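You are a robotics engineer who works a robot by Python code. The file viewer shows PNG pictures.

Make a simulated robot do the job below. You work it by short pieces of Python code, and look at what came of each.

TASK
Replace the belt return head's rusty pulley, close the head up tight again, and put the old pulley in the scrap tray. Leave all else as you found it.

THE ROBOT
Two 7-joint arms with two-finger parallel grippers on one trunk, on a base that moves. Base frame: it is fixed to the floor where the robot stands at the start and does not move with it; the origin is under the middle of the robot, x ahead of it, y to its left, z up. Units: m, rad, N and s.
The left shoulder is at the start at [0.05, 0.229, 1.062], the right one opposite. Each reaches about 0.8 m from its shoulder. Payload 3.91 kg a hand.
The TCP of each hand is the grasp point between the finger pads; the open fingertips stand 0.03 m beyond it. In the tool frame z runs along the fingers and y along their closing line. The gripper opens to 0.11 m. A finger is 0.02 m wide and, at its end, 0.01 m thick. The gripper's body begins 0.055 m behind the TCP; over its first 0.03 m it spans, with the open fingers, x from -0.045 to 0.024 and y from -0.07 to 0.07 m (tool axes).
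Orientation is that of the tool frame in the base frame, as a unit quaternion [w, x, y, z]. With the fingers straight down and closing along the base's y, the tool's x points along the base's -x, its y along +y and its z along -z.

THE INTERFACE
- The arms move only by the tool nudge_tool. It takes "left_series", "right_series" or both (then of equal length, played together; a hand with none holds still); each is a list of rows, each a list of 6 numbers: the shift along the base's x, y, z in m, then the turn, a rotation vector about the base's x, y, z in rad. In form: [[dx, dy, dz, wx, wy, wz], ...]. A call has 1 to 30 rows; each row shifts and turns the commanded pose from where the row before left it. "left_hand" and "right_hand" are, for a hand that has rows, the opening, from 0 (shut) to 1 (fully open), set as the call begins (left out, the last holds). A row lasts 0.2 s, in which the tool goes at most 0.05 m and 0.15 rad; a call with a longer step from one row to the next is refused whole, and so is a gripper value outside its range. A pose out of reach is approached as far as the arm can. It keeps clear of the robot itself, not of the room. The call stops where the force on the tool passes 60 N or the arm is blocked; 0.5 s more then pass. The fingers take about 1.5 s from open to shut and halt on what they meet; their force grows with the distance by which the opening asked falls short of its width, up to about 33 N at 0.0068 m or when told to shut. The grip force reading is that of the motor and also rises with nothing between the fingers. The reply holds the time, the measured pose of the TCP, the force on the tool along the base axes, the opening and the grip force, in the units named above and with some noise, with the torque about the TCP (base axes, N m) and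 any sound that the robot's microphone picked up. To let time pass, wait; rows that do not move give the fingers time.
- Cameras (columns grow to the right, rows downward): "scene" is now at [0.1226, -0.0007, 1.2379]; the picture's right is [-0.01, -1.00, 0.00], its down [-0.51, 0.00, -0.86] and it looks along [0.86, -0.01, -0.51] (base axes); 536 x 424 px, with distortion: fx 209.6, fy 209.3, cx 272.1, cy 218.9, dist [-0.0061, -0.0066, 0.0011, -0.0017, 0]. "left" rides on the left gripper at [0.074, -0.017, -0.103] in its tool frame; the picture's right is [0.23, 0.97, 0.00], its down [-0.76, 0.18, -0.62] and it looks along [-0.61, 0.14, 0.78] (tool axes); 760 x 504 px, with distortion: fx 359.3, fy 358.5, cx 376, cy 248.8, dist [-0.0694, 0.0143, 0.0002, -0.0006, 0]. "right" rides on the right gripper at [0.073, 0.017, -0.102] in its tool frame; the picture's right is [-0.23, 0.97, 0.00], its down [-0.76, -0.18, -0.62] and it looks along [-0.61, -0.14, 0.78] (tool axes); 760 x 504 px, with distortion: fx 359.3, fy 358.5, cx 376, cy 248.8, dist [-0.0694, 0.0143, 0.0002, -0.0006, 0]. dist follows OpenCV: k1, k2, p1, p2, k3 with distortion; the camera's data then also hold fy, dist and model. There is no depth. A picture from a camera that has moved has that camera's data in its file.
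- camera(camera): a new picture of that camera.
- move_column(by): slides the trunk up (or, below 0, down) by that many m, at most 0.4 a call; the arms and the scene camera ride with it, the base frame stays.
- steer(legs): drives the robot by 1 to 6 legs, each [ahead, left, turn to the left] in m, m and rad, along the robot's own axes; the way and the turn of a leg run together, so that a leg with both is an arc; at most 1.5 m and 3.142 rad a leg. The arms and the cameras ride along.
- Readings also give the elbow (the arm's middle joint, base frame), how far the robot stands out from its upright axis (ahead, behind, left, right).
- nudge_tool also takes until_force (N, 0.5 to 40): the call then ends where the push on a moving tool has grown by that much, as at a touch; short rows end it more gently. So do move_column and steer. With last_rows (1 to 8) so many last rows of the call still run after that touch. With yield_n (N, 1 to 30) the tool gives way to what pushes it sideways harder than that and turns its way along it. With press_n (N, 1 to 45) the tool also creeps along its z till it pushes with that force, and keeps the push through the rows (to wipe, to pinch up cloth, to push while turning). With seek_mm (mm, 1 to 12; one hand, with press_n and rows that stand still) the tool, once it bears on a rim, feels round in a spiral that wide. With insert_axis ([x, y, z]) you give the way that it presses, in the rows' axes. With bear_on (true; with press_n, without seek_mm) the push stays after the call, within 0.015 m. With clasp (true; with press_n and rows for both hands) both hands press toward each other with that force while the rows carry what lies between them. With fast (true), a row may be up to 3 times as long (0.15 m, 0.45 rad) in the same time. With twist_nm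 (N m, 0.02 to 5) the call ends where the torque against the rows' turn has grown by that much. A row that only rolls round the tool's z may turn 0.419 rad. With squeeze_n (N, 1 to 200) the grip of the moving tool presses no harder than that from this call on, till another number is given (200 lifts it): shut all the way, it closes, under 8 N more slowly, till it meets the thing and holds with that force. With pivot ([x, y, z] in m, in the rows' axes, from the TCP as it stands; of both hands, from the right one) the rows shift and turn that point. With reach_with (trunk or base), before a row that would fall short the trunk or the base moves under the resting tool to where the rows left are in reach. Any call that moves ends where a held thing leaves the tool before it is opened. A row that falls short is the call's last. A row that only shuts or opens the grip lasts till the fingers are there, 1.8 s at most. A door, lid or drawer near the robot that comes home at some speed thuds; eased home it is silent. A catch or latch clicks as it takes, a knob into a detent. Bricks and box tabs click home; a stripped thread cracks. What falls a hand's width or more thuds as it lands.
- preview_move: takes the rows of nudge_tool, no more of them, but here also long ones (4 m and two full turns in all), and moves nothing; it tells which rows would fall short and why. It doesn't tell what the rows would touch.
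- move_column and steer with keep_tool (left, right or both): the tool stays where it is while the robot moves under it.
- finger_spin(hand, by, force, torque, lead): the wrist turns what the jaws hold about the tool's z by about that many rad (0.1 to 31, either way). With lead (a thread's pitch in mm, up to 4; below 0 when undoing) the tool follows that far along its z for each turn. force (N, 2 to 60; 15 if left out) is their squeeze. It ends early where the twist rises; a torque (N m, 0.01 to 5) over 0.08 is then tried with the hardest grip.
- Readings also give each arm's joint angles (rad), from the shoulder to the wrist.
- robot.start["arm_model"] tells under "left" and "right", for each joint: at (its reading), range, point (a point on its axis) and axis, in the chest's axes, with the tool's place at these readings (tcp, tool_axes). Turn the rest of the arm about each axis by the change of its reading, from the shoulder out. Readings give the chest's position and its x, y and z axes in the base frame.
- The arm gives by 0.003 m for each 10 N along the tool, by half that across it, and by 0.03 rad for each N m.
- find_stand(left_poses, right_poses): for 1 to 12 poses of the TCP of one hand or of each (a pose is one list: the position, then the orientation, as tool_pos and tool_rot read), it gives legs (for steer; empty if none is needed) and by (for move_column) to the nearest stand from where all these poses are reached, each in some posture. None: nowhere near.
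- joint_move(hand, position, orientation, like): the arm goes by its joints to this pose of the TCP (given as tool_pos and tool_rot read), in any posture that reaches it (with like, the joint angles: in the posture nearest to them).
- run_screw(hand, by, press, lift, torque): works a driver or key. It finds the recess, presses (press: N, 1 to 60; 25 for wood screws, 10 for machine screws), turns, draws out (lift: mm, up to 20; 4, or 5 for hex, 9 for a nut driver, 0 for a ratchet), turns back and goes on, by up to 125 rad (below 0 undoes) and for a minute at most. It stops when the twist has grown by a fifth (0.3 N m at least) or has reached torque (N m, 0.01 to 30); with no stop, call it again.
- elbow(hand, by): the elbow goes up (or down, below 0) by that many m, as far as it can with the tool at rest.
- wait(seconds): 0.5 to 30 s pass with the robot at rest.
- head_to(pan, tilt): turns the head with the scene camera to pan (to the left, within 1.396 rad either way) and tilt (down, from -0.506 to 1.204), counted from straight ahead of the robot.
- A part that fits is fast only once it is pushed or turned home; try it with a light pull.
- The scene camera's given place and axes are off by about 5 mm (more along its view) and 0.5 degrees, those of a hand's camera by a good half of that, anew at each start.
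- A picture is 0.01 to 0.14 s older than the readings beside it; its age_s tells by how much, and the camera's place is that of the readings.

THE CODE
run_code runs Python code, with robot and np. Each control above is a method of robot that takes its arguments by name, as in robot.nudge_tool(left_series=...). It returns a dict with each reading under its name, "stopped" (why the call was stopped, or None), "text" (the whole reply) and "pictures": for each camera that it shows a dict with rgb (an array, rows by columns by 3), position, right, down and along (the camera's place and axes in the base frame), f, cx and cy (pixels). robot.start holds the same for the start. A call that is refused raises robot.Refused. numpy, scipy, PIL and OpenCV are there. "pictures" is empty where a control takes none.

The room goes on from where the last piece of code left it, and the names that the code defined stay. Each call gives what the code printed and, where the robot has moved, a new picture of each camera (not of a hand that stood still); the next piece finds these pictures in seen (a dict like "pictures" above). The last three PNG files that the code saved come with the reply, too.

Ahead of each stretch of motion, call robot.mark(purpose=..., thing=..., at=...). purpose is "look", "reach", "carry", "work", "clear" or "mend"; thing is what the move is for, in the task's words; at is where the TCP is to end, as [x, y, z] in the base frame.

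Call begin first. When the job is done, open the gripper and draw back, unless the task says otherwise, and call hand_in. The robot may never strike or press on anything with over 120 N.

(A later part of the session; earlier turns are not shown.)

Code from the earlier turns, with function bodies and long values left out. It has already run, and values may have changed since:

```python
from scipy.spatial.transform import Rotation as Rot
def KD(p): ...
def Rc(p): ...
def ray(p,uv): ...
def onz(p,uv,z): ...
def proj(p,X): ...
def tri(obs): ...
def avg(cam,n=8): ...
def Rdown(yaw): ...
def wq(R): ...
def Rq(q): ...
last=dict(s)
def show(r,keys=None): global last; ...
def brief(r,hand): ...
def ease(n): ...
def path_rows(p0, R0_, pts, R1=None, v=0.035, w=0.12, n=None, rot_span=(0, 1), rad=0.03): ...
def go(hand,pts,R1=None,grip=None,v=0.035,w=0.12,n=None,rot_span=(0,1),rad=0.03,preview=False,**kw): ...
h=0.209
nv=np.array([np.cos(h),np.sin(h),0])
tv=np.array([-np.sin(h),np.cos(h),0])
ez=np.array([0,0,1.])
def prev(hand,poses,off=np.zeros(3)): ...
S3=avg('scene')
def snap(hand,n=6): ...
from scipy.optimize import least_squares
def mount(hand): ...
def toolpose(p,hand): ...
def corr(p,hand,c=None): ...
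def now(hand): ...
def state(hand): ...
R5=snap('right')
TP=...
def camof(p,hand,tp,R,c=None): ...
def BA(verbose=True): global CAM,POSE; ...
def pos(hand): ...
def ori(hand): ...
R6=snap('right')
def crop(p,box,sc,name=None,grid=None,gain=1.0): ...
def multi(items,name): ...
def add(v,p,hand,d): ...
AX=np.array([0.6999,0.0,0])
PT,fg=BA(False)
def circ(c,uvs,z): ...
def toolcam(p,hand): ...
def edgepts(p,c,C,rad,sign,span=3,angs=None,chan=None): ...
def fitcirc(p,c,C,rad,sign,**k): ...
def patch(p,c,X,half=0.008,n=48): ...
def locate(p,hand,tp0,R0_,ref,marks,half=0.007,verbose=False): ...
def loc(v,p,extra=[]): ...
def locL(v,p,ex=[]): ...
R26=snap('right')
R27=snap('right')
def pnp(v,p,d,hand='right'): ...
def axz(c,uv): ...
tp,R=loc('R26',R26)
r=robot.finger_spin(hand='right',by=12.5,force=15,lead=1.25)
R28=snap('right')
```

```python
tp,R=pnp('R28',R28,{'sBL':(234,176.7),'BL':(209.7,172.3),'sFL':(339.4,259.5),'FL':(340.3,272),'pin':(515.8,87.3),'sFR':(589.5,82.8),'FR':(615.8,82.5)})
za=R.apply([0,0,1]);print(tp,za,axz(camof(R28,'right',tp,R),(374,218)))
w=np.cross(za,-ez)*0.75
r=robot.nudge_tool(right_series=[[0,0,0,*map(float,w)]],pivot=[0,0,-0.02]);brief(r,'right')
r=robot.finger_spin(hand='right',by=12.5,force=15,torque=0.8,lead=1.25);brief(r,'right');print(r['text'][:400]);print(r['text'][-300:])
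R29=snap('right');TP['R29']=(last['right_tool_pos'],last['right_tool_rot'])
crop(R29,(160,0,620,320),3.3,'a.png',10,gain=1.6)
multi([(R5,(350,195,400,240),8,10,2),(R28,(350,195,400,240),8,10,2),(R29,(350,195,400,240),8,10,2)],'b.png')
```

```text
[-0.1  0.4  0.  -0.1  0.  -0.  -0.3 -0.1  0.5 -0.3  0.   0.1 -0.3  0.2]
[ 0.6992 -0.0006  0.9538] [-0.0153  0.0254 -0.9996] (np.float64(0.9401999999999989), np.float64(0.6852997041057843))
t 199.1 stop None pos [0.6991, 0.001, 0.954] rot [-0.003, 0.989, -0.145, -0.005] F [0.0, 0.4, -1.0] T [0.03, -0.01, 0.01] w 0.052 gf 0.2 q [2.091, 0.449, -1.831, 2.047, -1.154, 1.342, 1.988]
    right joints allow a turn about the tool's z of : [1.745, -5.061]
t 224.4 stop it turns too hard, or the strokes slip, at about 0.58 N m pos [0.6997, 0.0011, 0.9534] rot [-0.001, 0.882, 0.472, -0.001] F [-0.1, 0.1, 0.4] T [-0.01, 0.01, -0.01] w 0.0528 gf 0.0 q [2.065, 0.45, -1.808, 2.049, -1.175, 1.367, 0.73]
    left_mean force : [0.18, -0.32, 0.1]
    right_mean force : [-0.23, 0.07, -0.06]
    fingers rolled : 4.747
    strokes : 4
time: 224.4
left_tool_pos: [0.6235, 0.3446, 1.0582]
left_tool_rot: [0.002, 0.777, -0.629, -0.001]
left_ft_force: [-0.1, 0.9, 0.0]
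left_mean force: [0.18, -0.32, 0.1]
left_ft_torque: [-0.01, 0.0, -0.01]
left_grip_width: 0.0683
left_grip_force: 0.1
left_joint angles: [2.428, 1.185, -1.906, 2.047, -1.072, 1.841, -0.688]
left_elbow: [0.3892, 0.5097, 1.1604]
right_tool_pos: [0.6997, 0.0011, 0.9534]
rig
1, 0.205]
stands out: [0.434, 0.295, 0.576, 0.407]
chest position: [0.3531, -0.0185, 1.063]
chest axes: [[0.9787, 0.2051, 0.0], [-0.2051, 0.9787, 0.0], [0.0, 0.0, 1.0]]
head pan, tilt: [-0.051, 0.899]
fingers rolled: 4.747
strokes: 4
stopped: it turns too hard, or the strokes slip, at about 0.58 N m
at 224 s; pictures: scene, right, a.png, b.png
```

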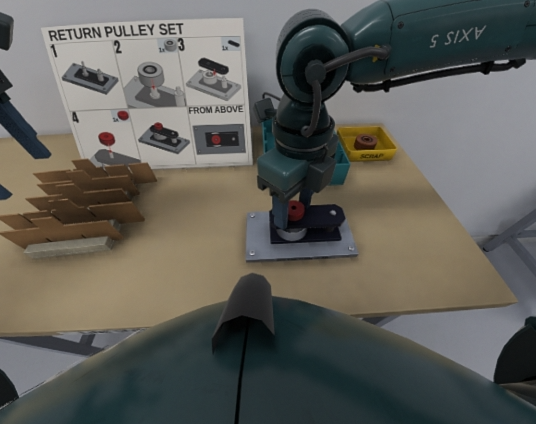

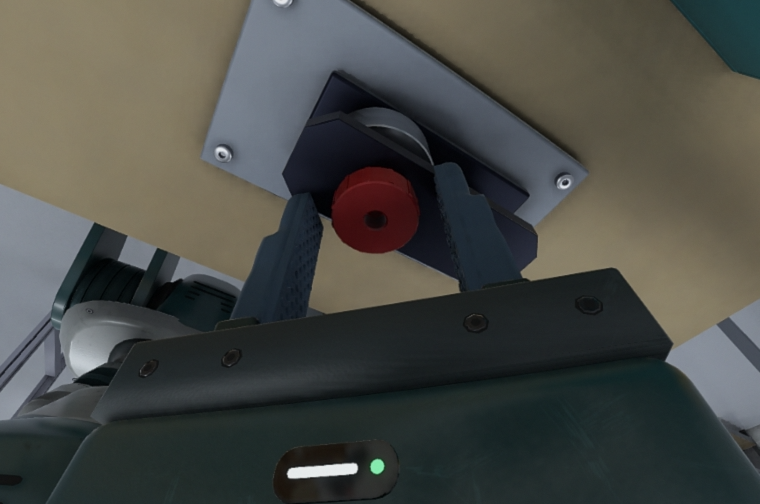

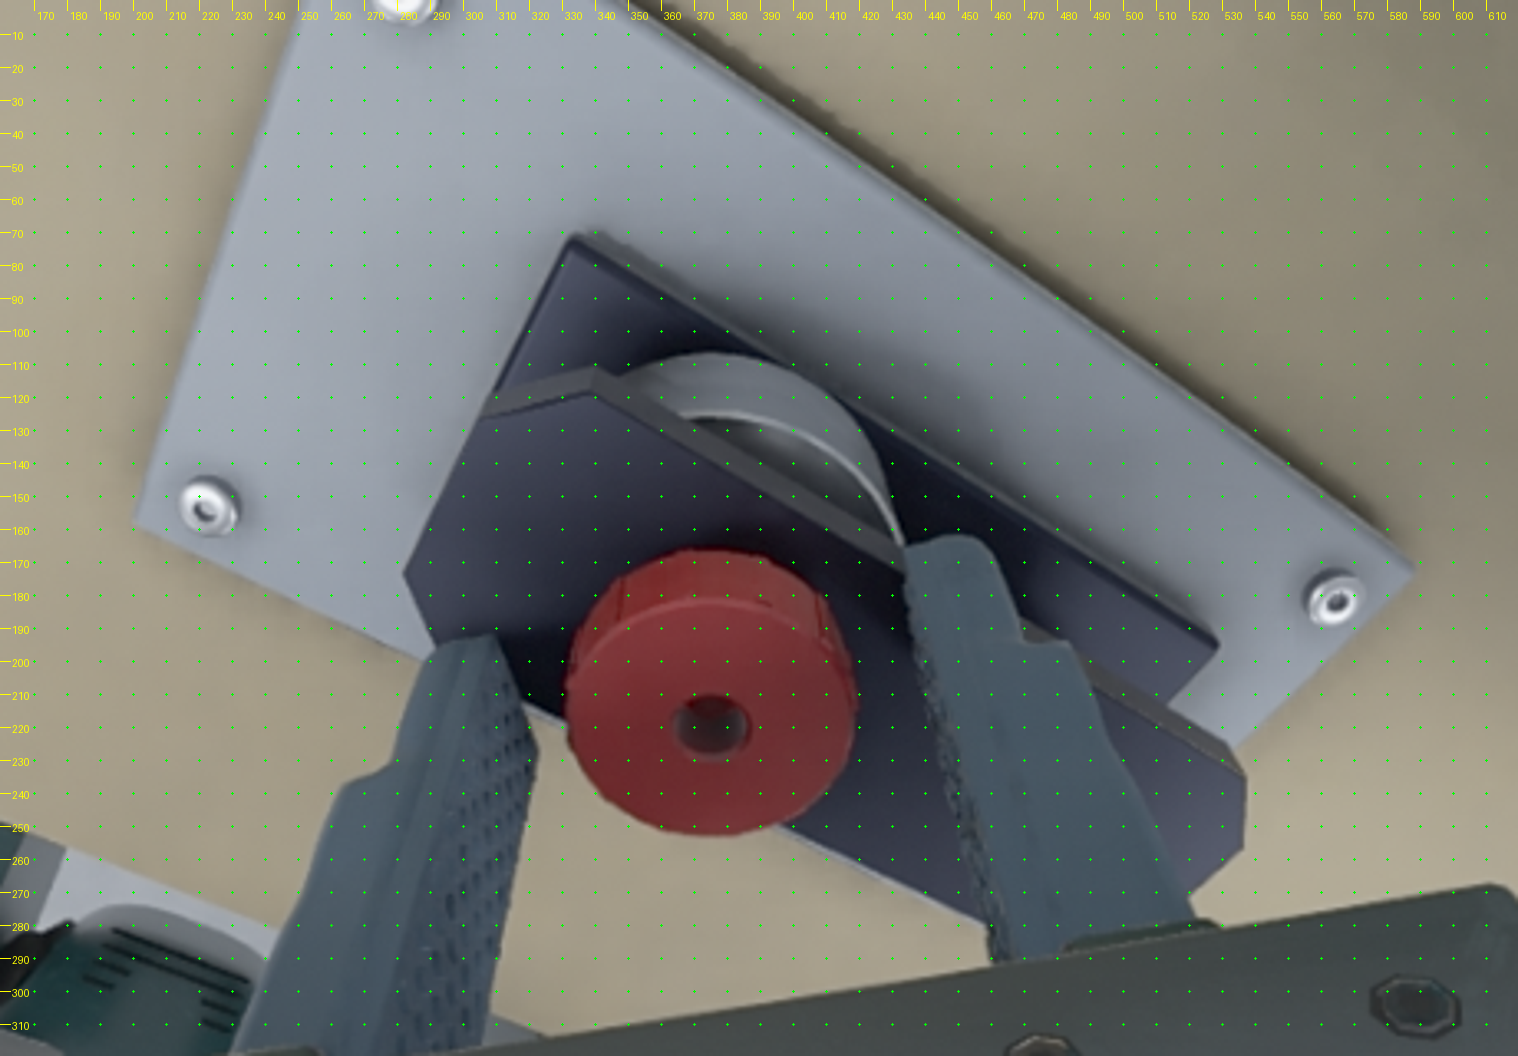

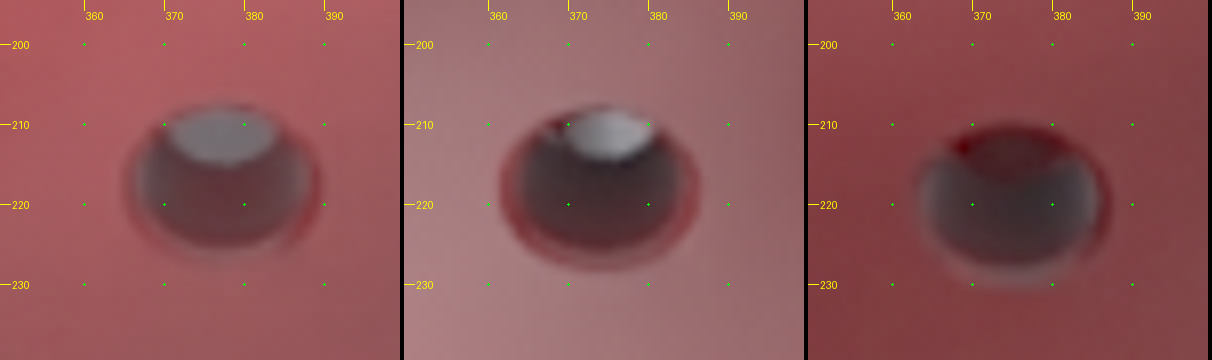

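```python
tp,R=pnp('R29',R29,{'sFL':(222.5,154),'FL':(199.7,157.5),'sBR':(564.7,182.5),'BR':(589.5,172.7),'p6':(281.7,173.7),'p4':(338.7,118.3),'p2':(537,257),'p3':(537.7,235)})
z,e=axz(camof(R29,'right',tp,R),(375.2,220));print(tp,z,e)
if abs(z-0.9393)<0.0007:
    end=AX-0.20*tv-0.02*nv+1.08*ez
    robot.mark(purpose='clear',thing='belt return head',at=list(end))
    r=go('right',[pos('right')+0.07*ez,end],Rdown(h-1.2),grip=1.0,rot_span=(0.2,1),rad=0.04)
    S5=avg('scene')
    multi([(S3,(235,185,365,270),6,None,1.5),(S5,(235,185,365,270),6,None,1.5)],'a.png')
    multi([(S3,(0,0,440,300),2,None,1.2),(S5,(0,0,440,300),2,None,1.2)],'b.png')
```

```text
[-0.1 -0.  -0.2 -0.5  0.2 -0.3  0.3 -0.1  0.6  0.  -0.   0.9 -0.3 -0.4
 -0.4  0.4]
[ 0.6994 -0.0004  0.9523] 0.939999999999999 0.2283056461382789
t 228.1 stop None pos [0.7215, -0.2005, 1.0776] rot [0.001, 0.474, 0.881, -0.001] F [0.1, 0.0, -0.4] T [0.01, -0.01, 0.0] w 0.1104 gf 0.0 q [2.128, 1.087, -1.47, 2.086, -1.023, 1.939, -0.833]
    right joints allow a turn about the tool's z of : [4.014, -2.094]
at 228 s; pictures: scene, right, a.png, b.png
```

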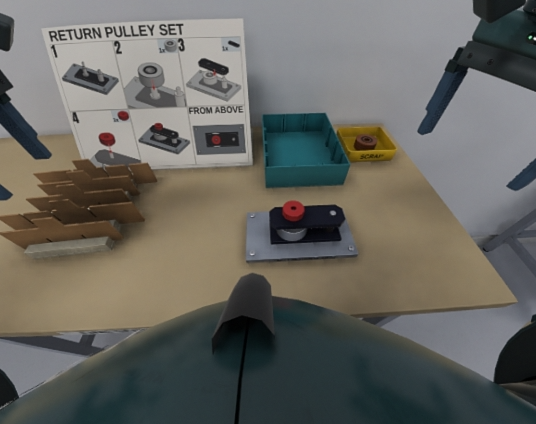

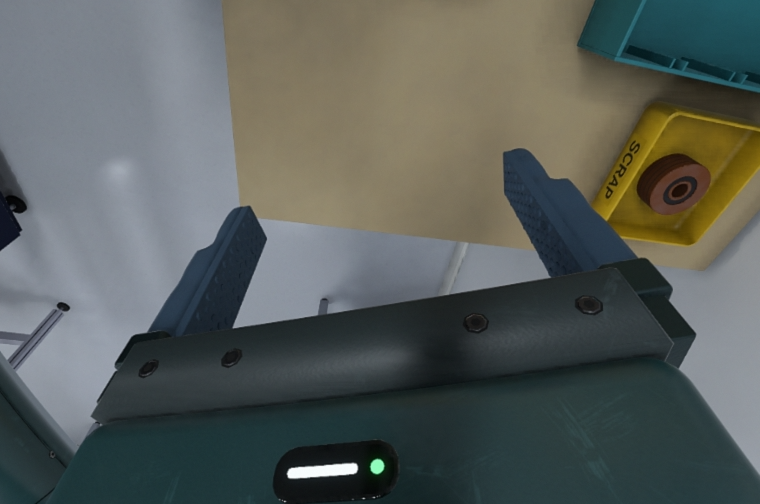

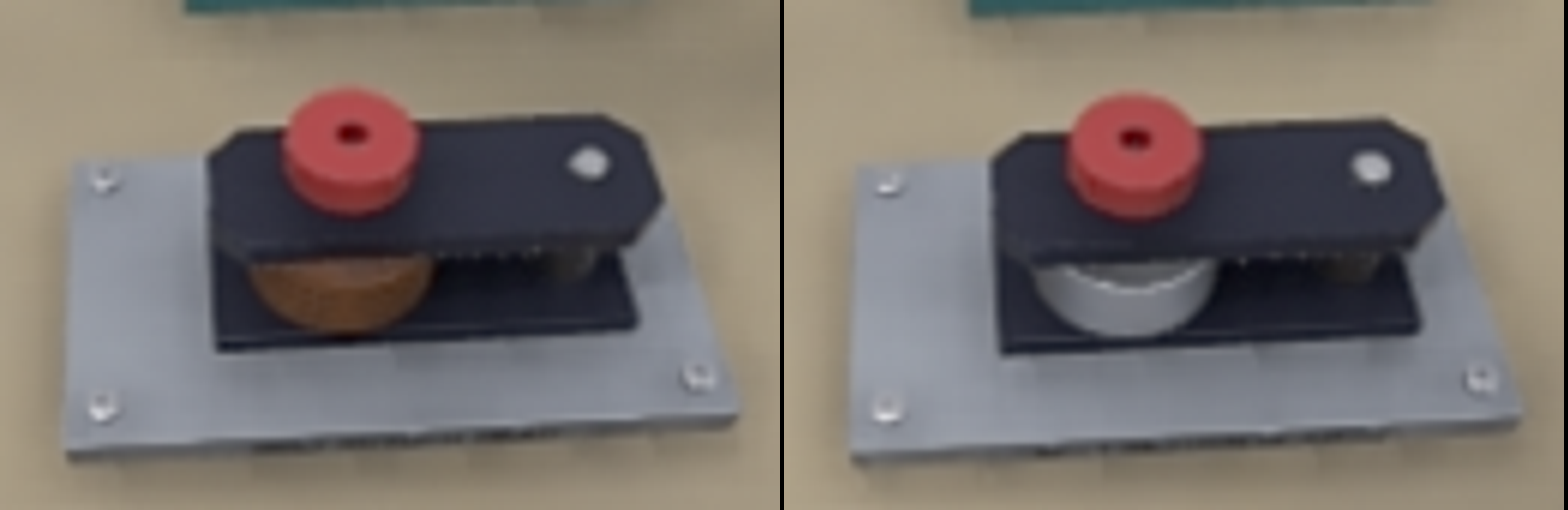

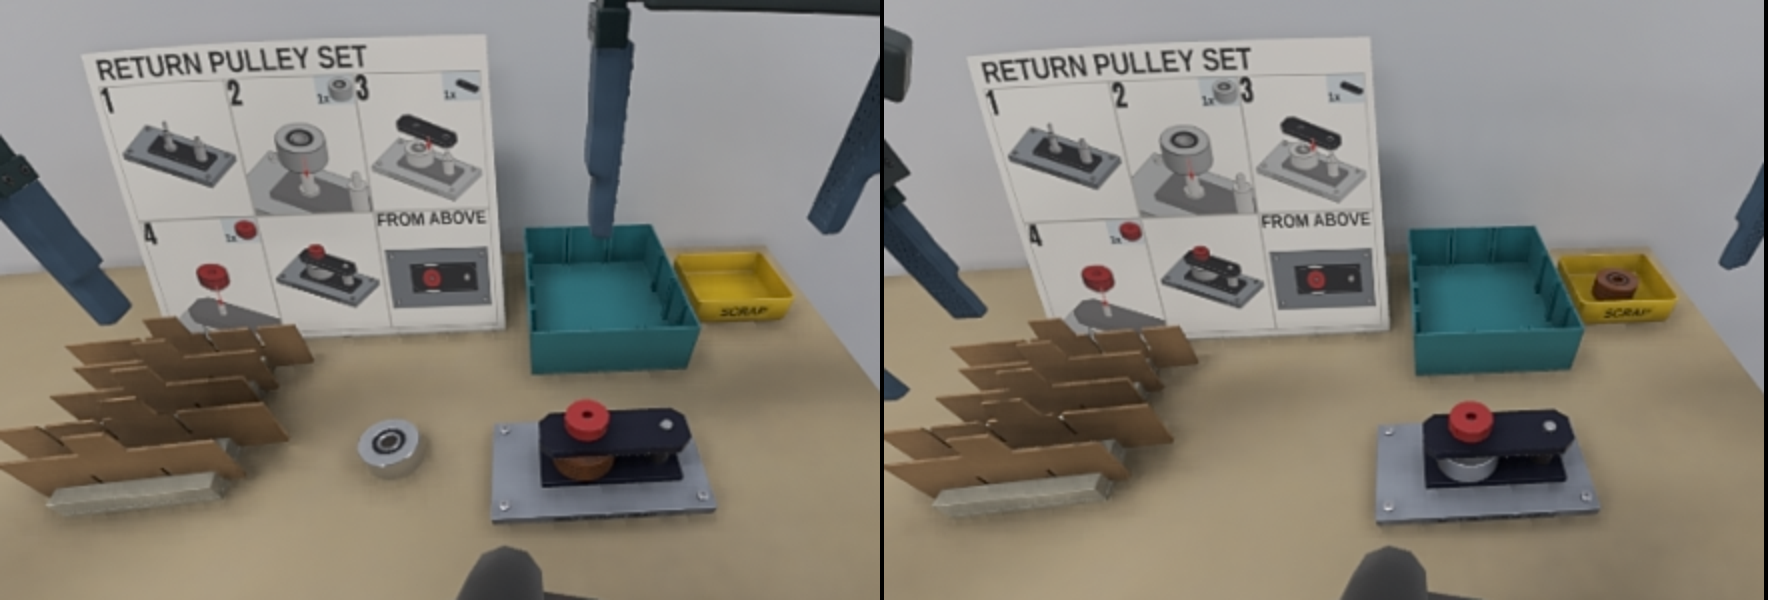

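Request:
hand_in()

```text
Handed in.
```

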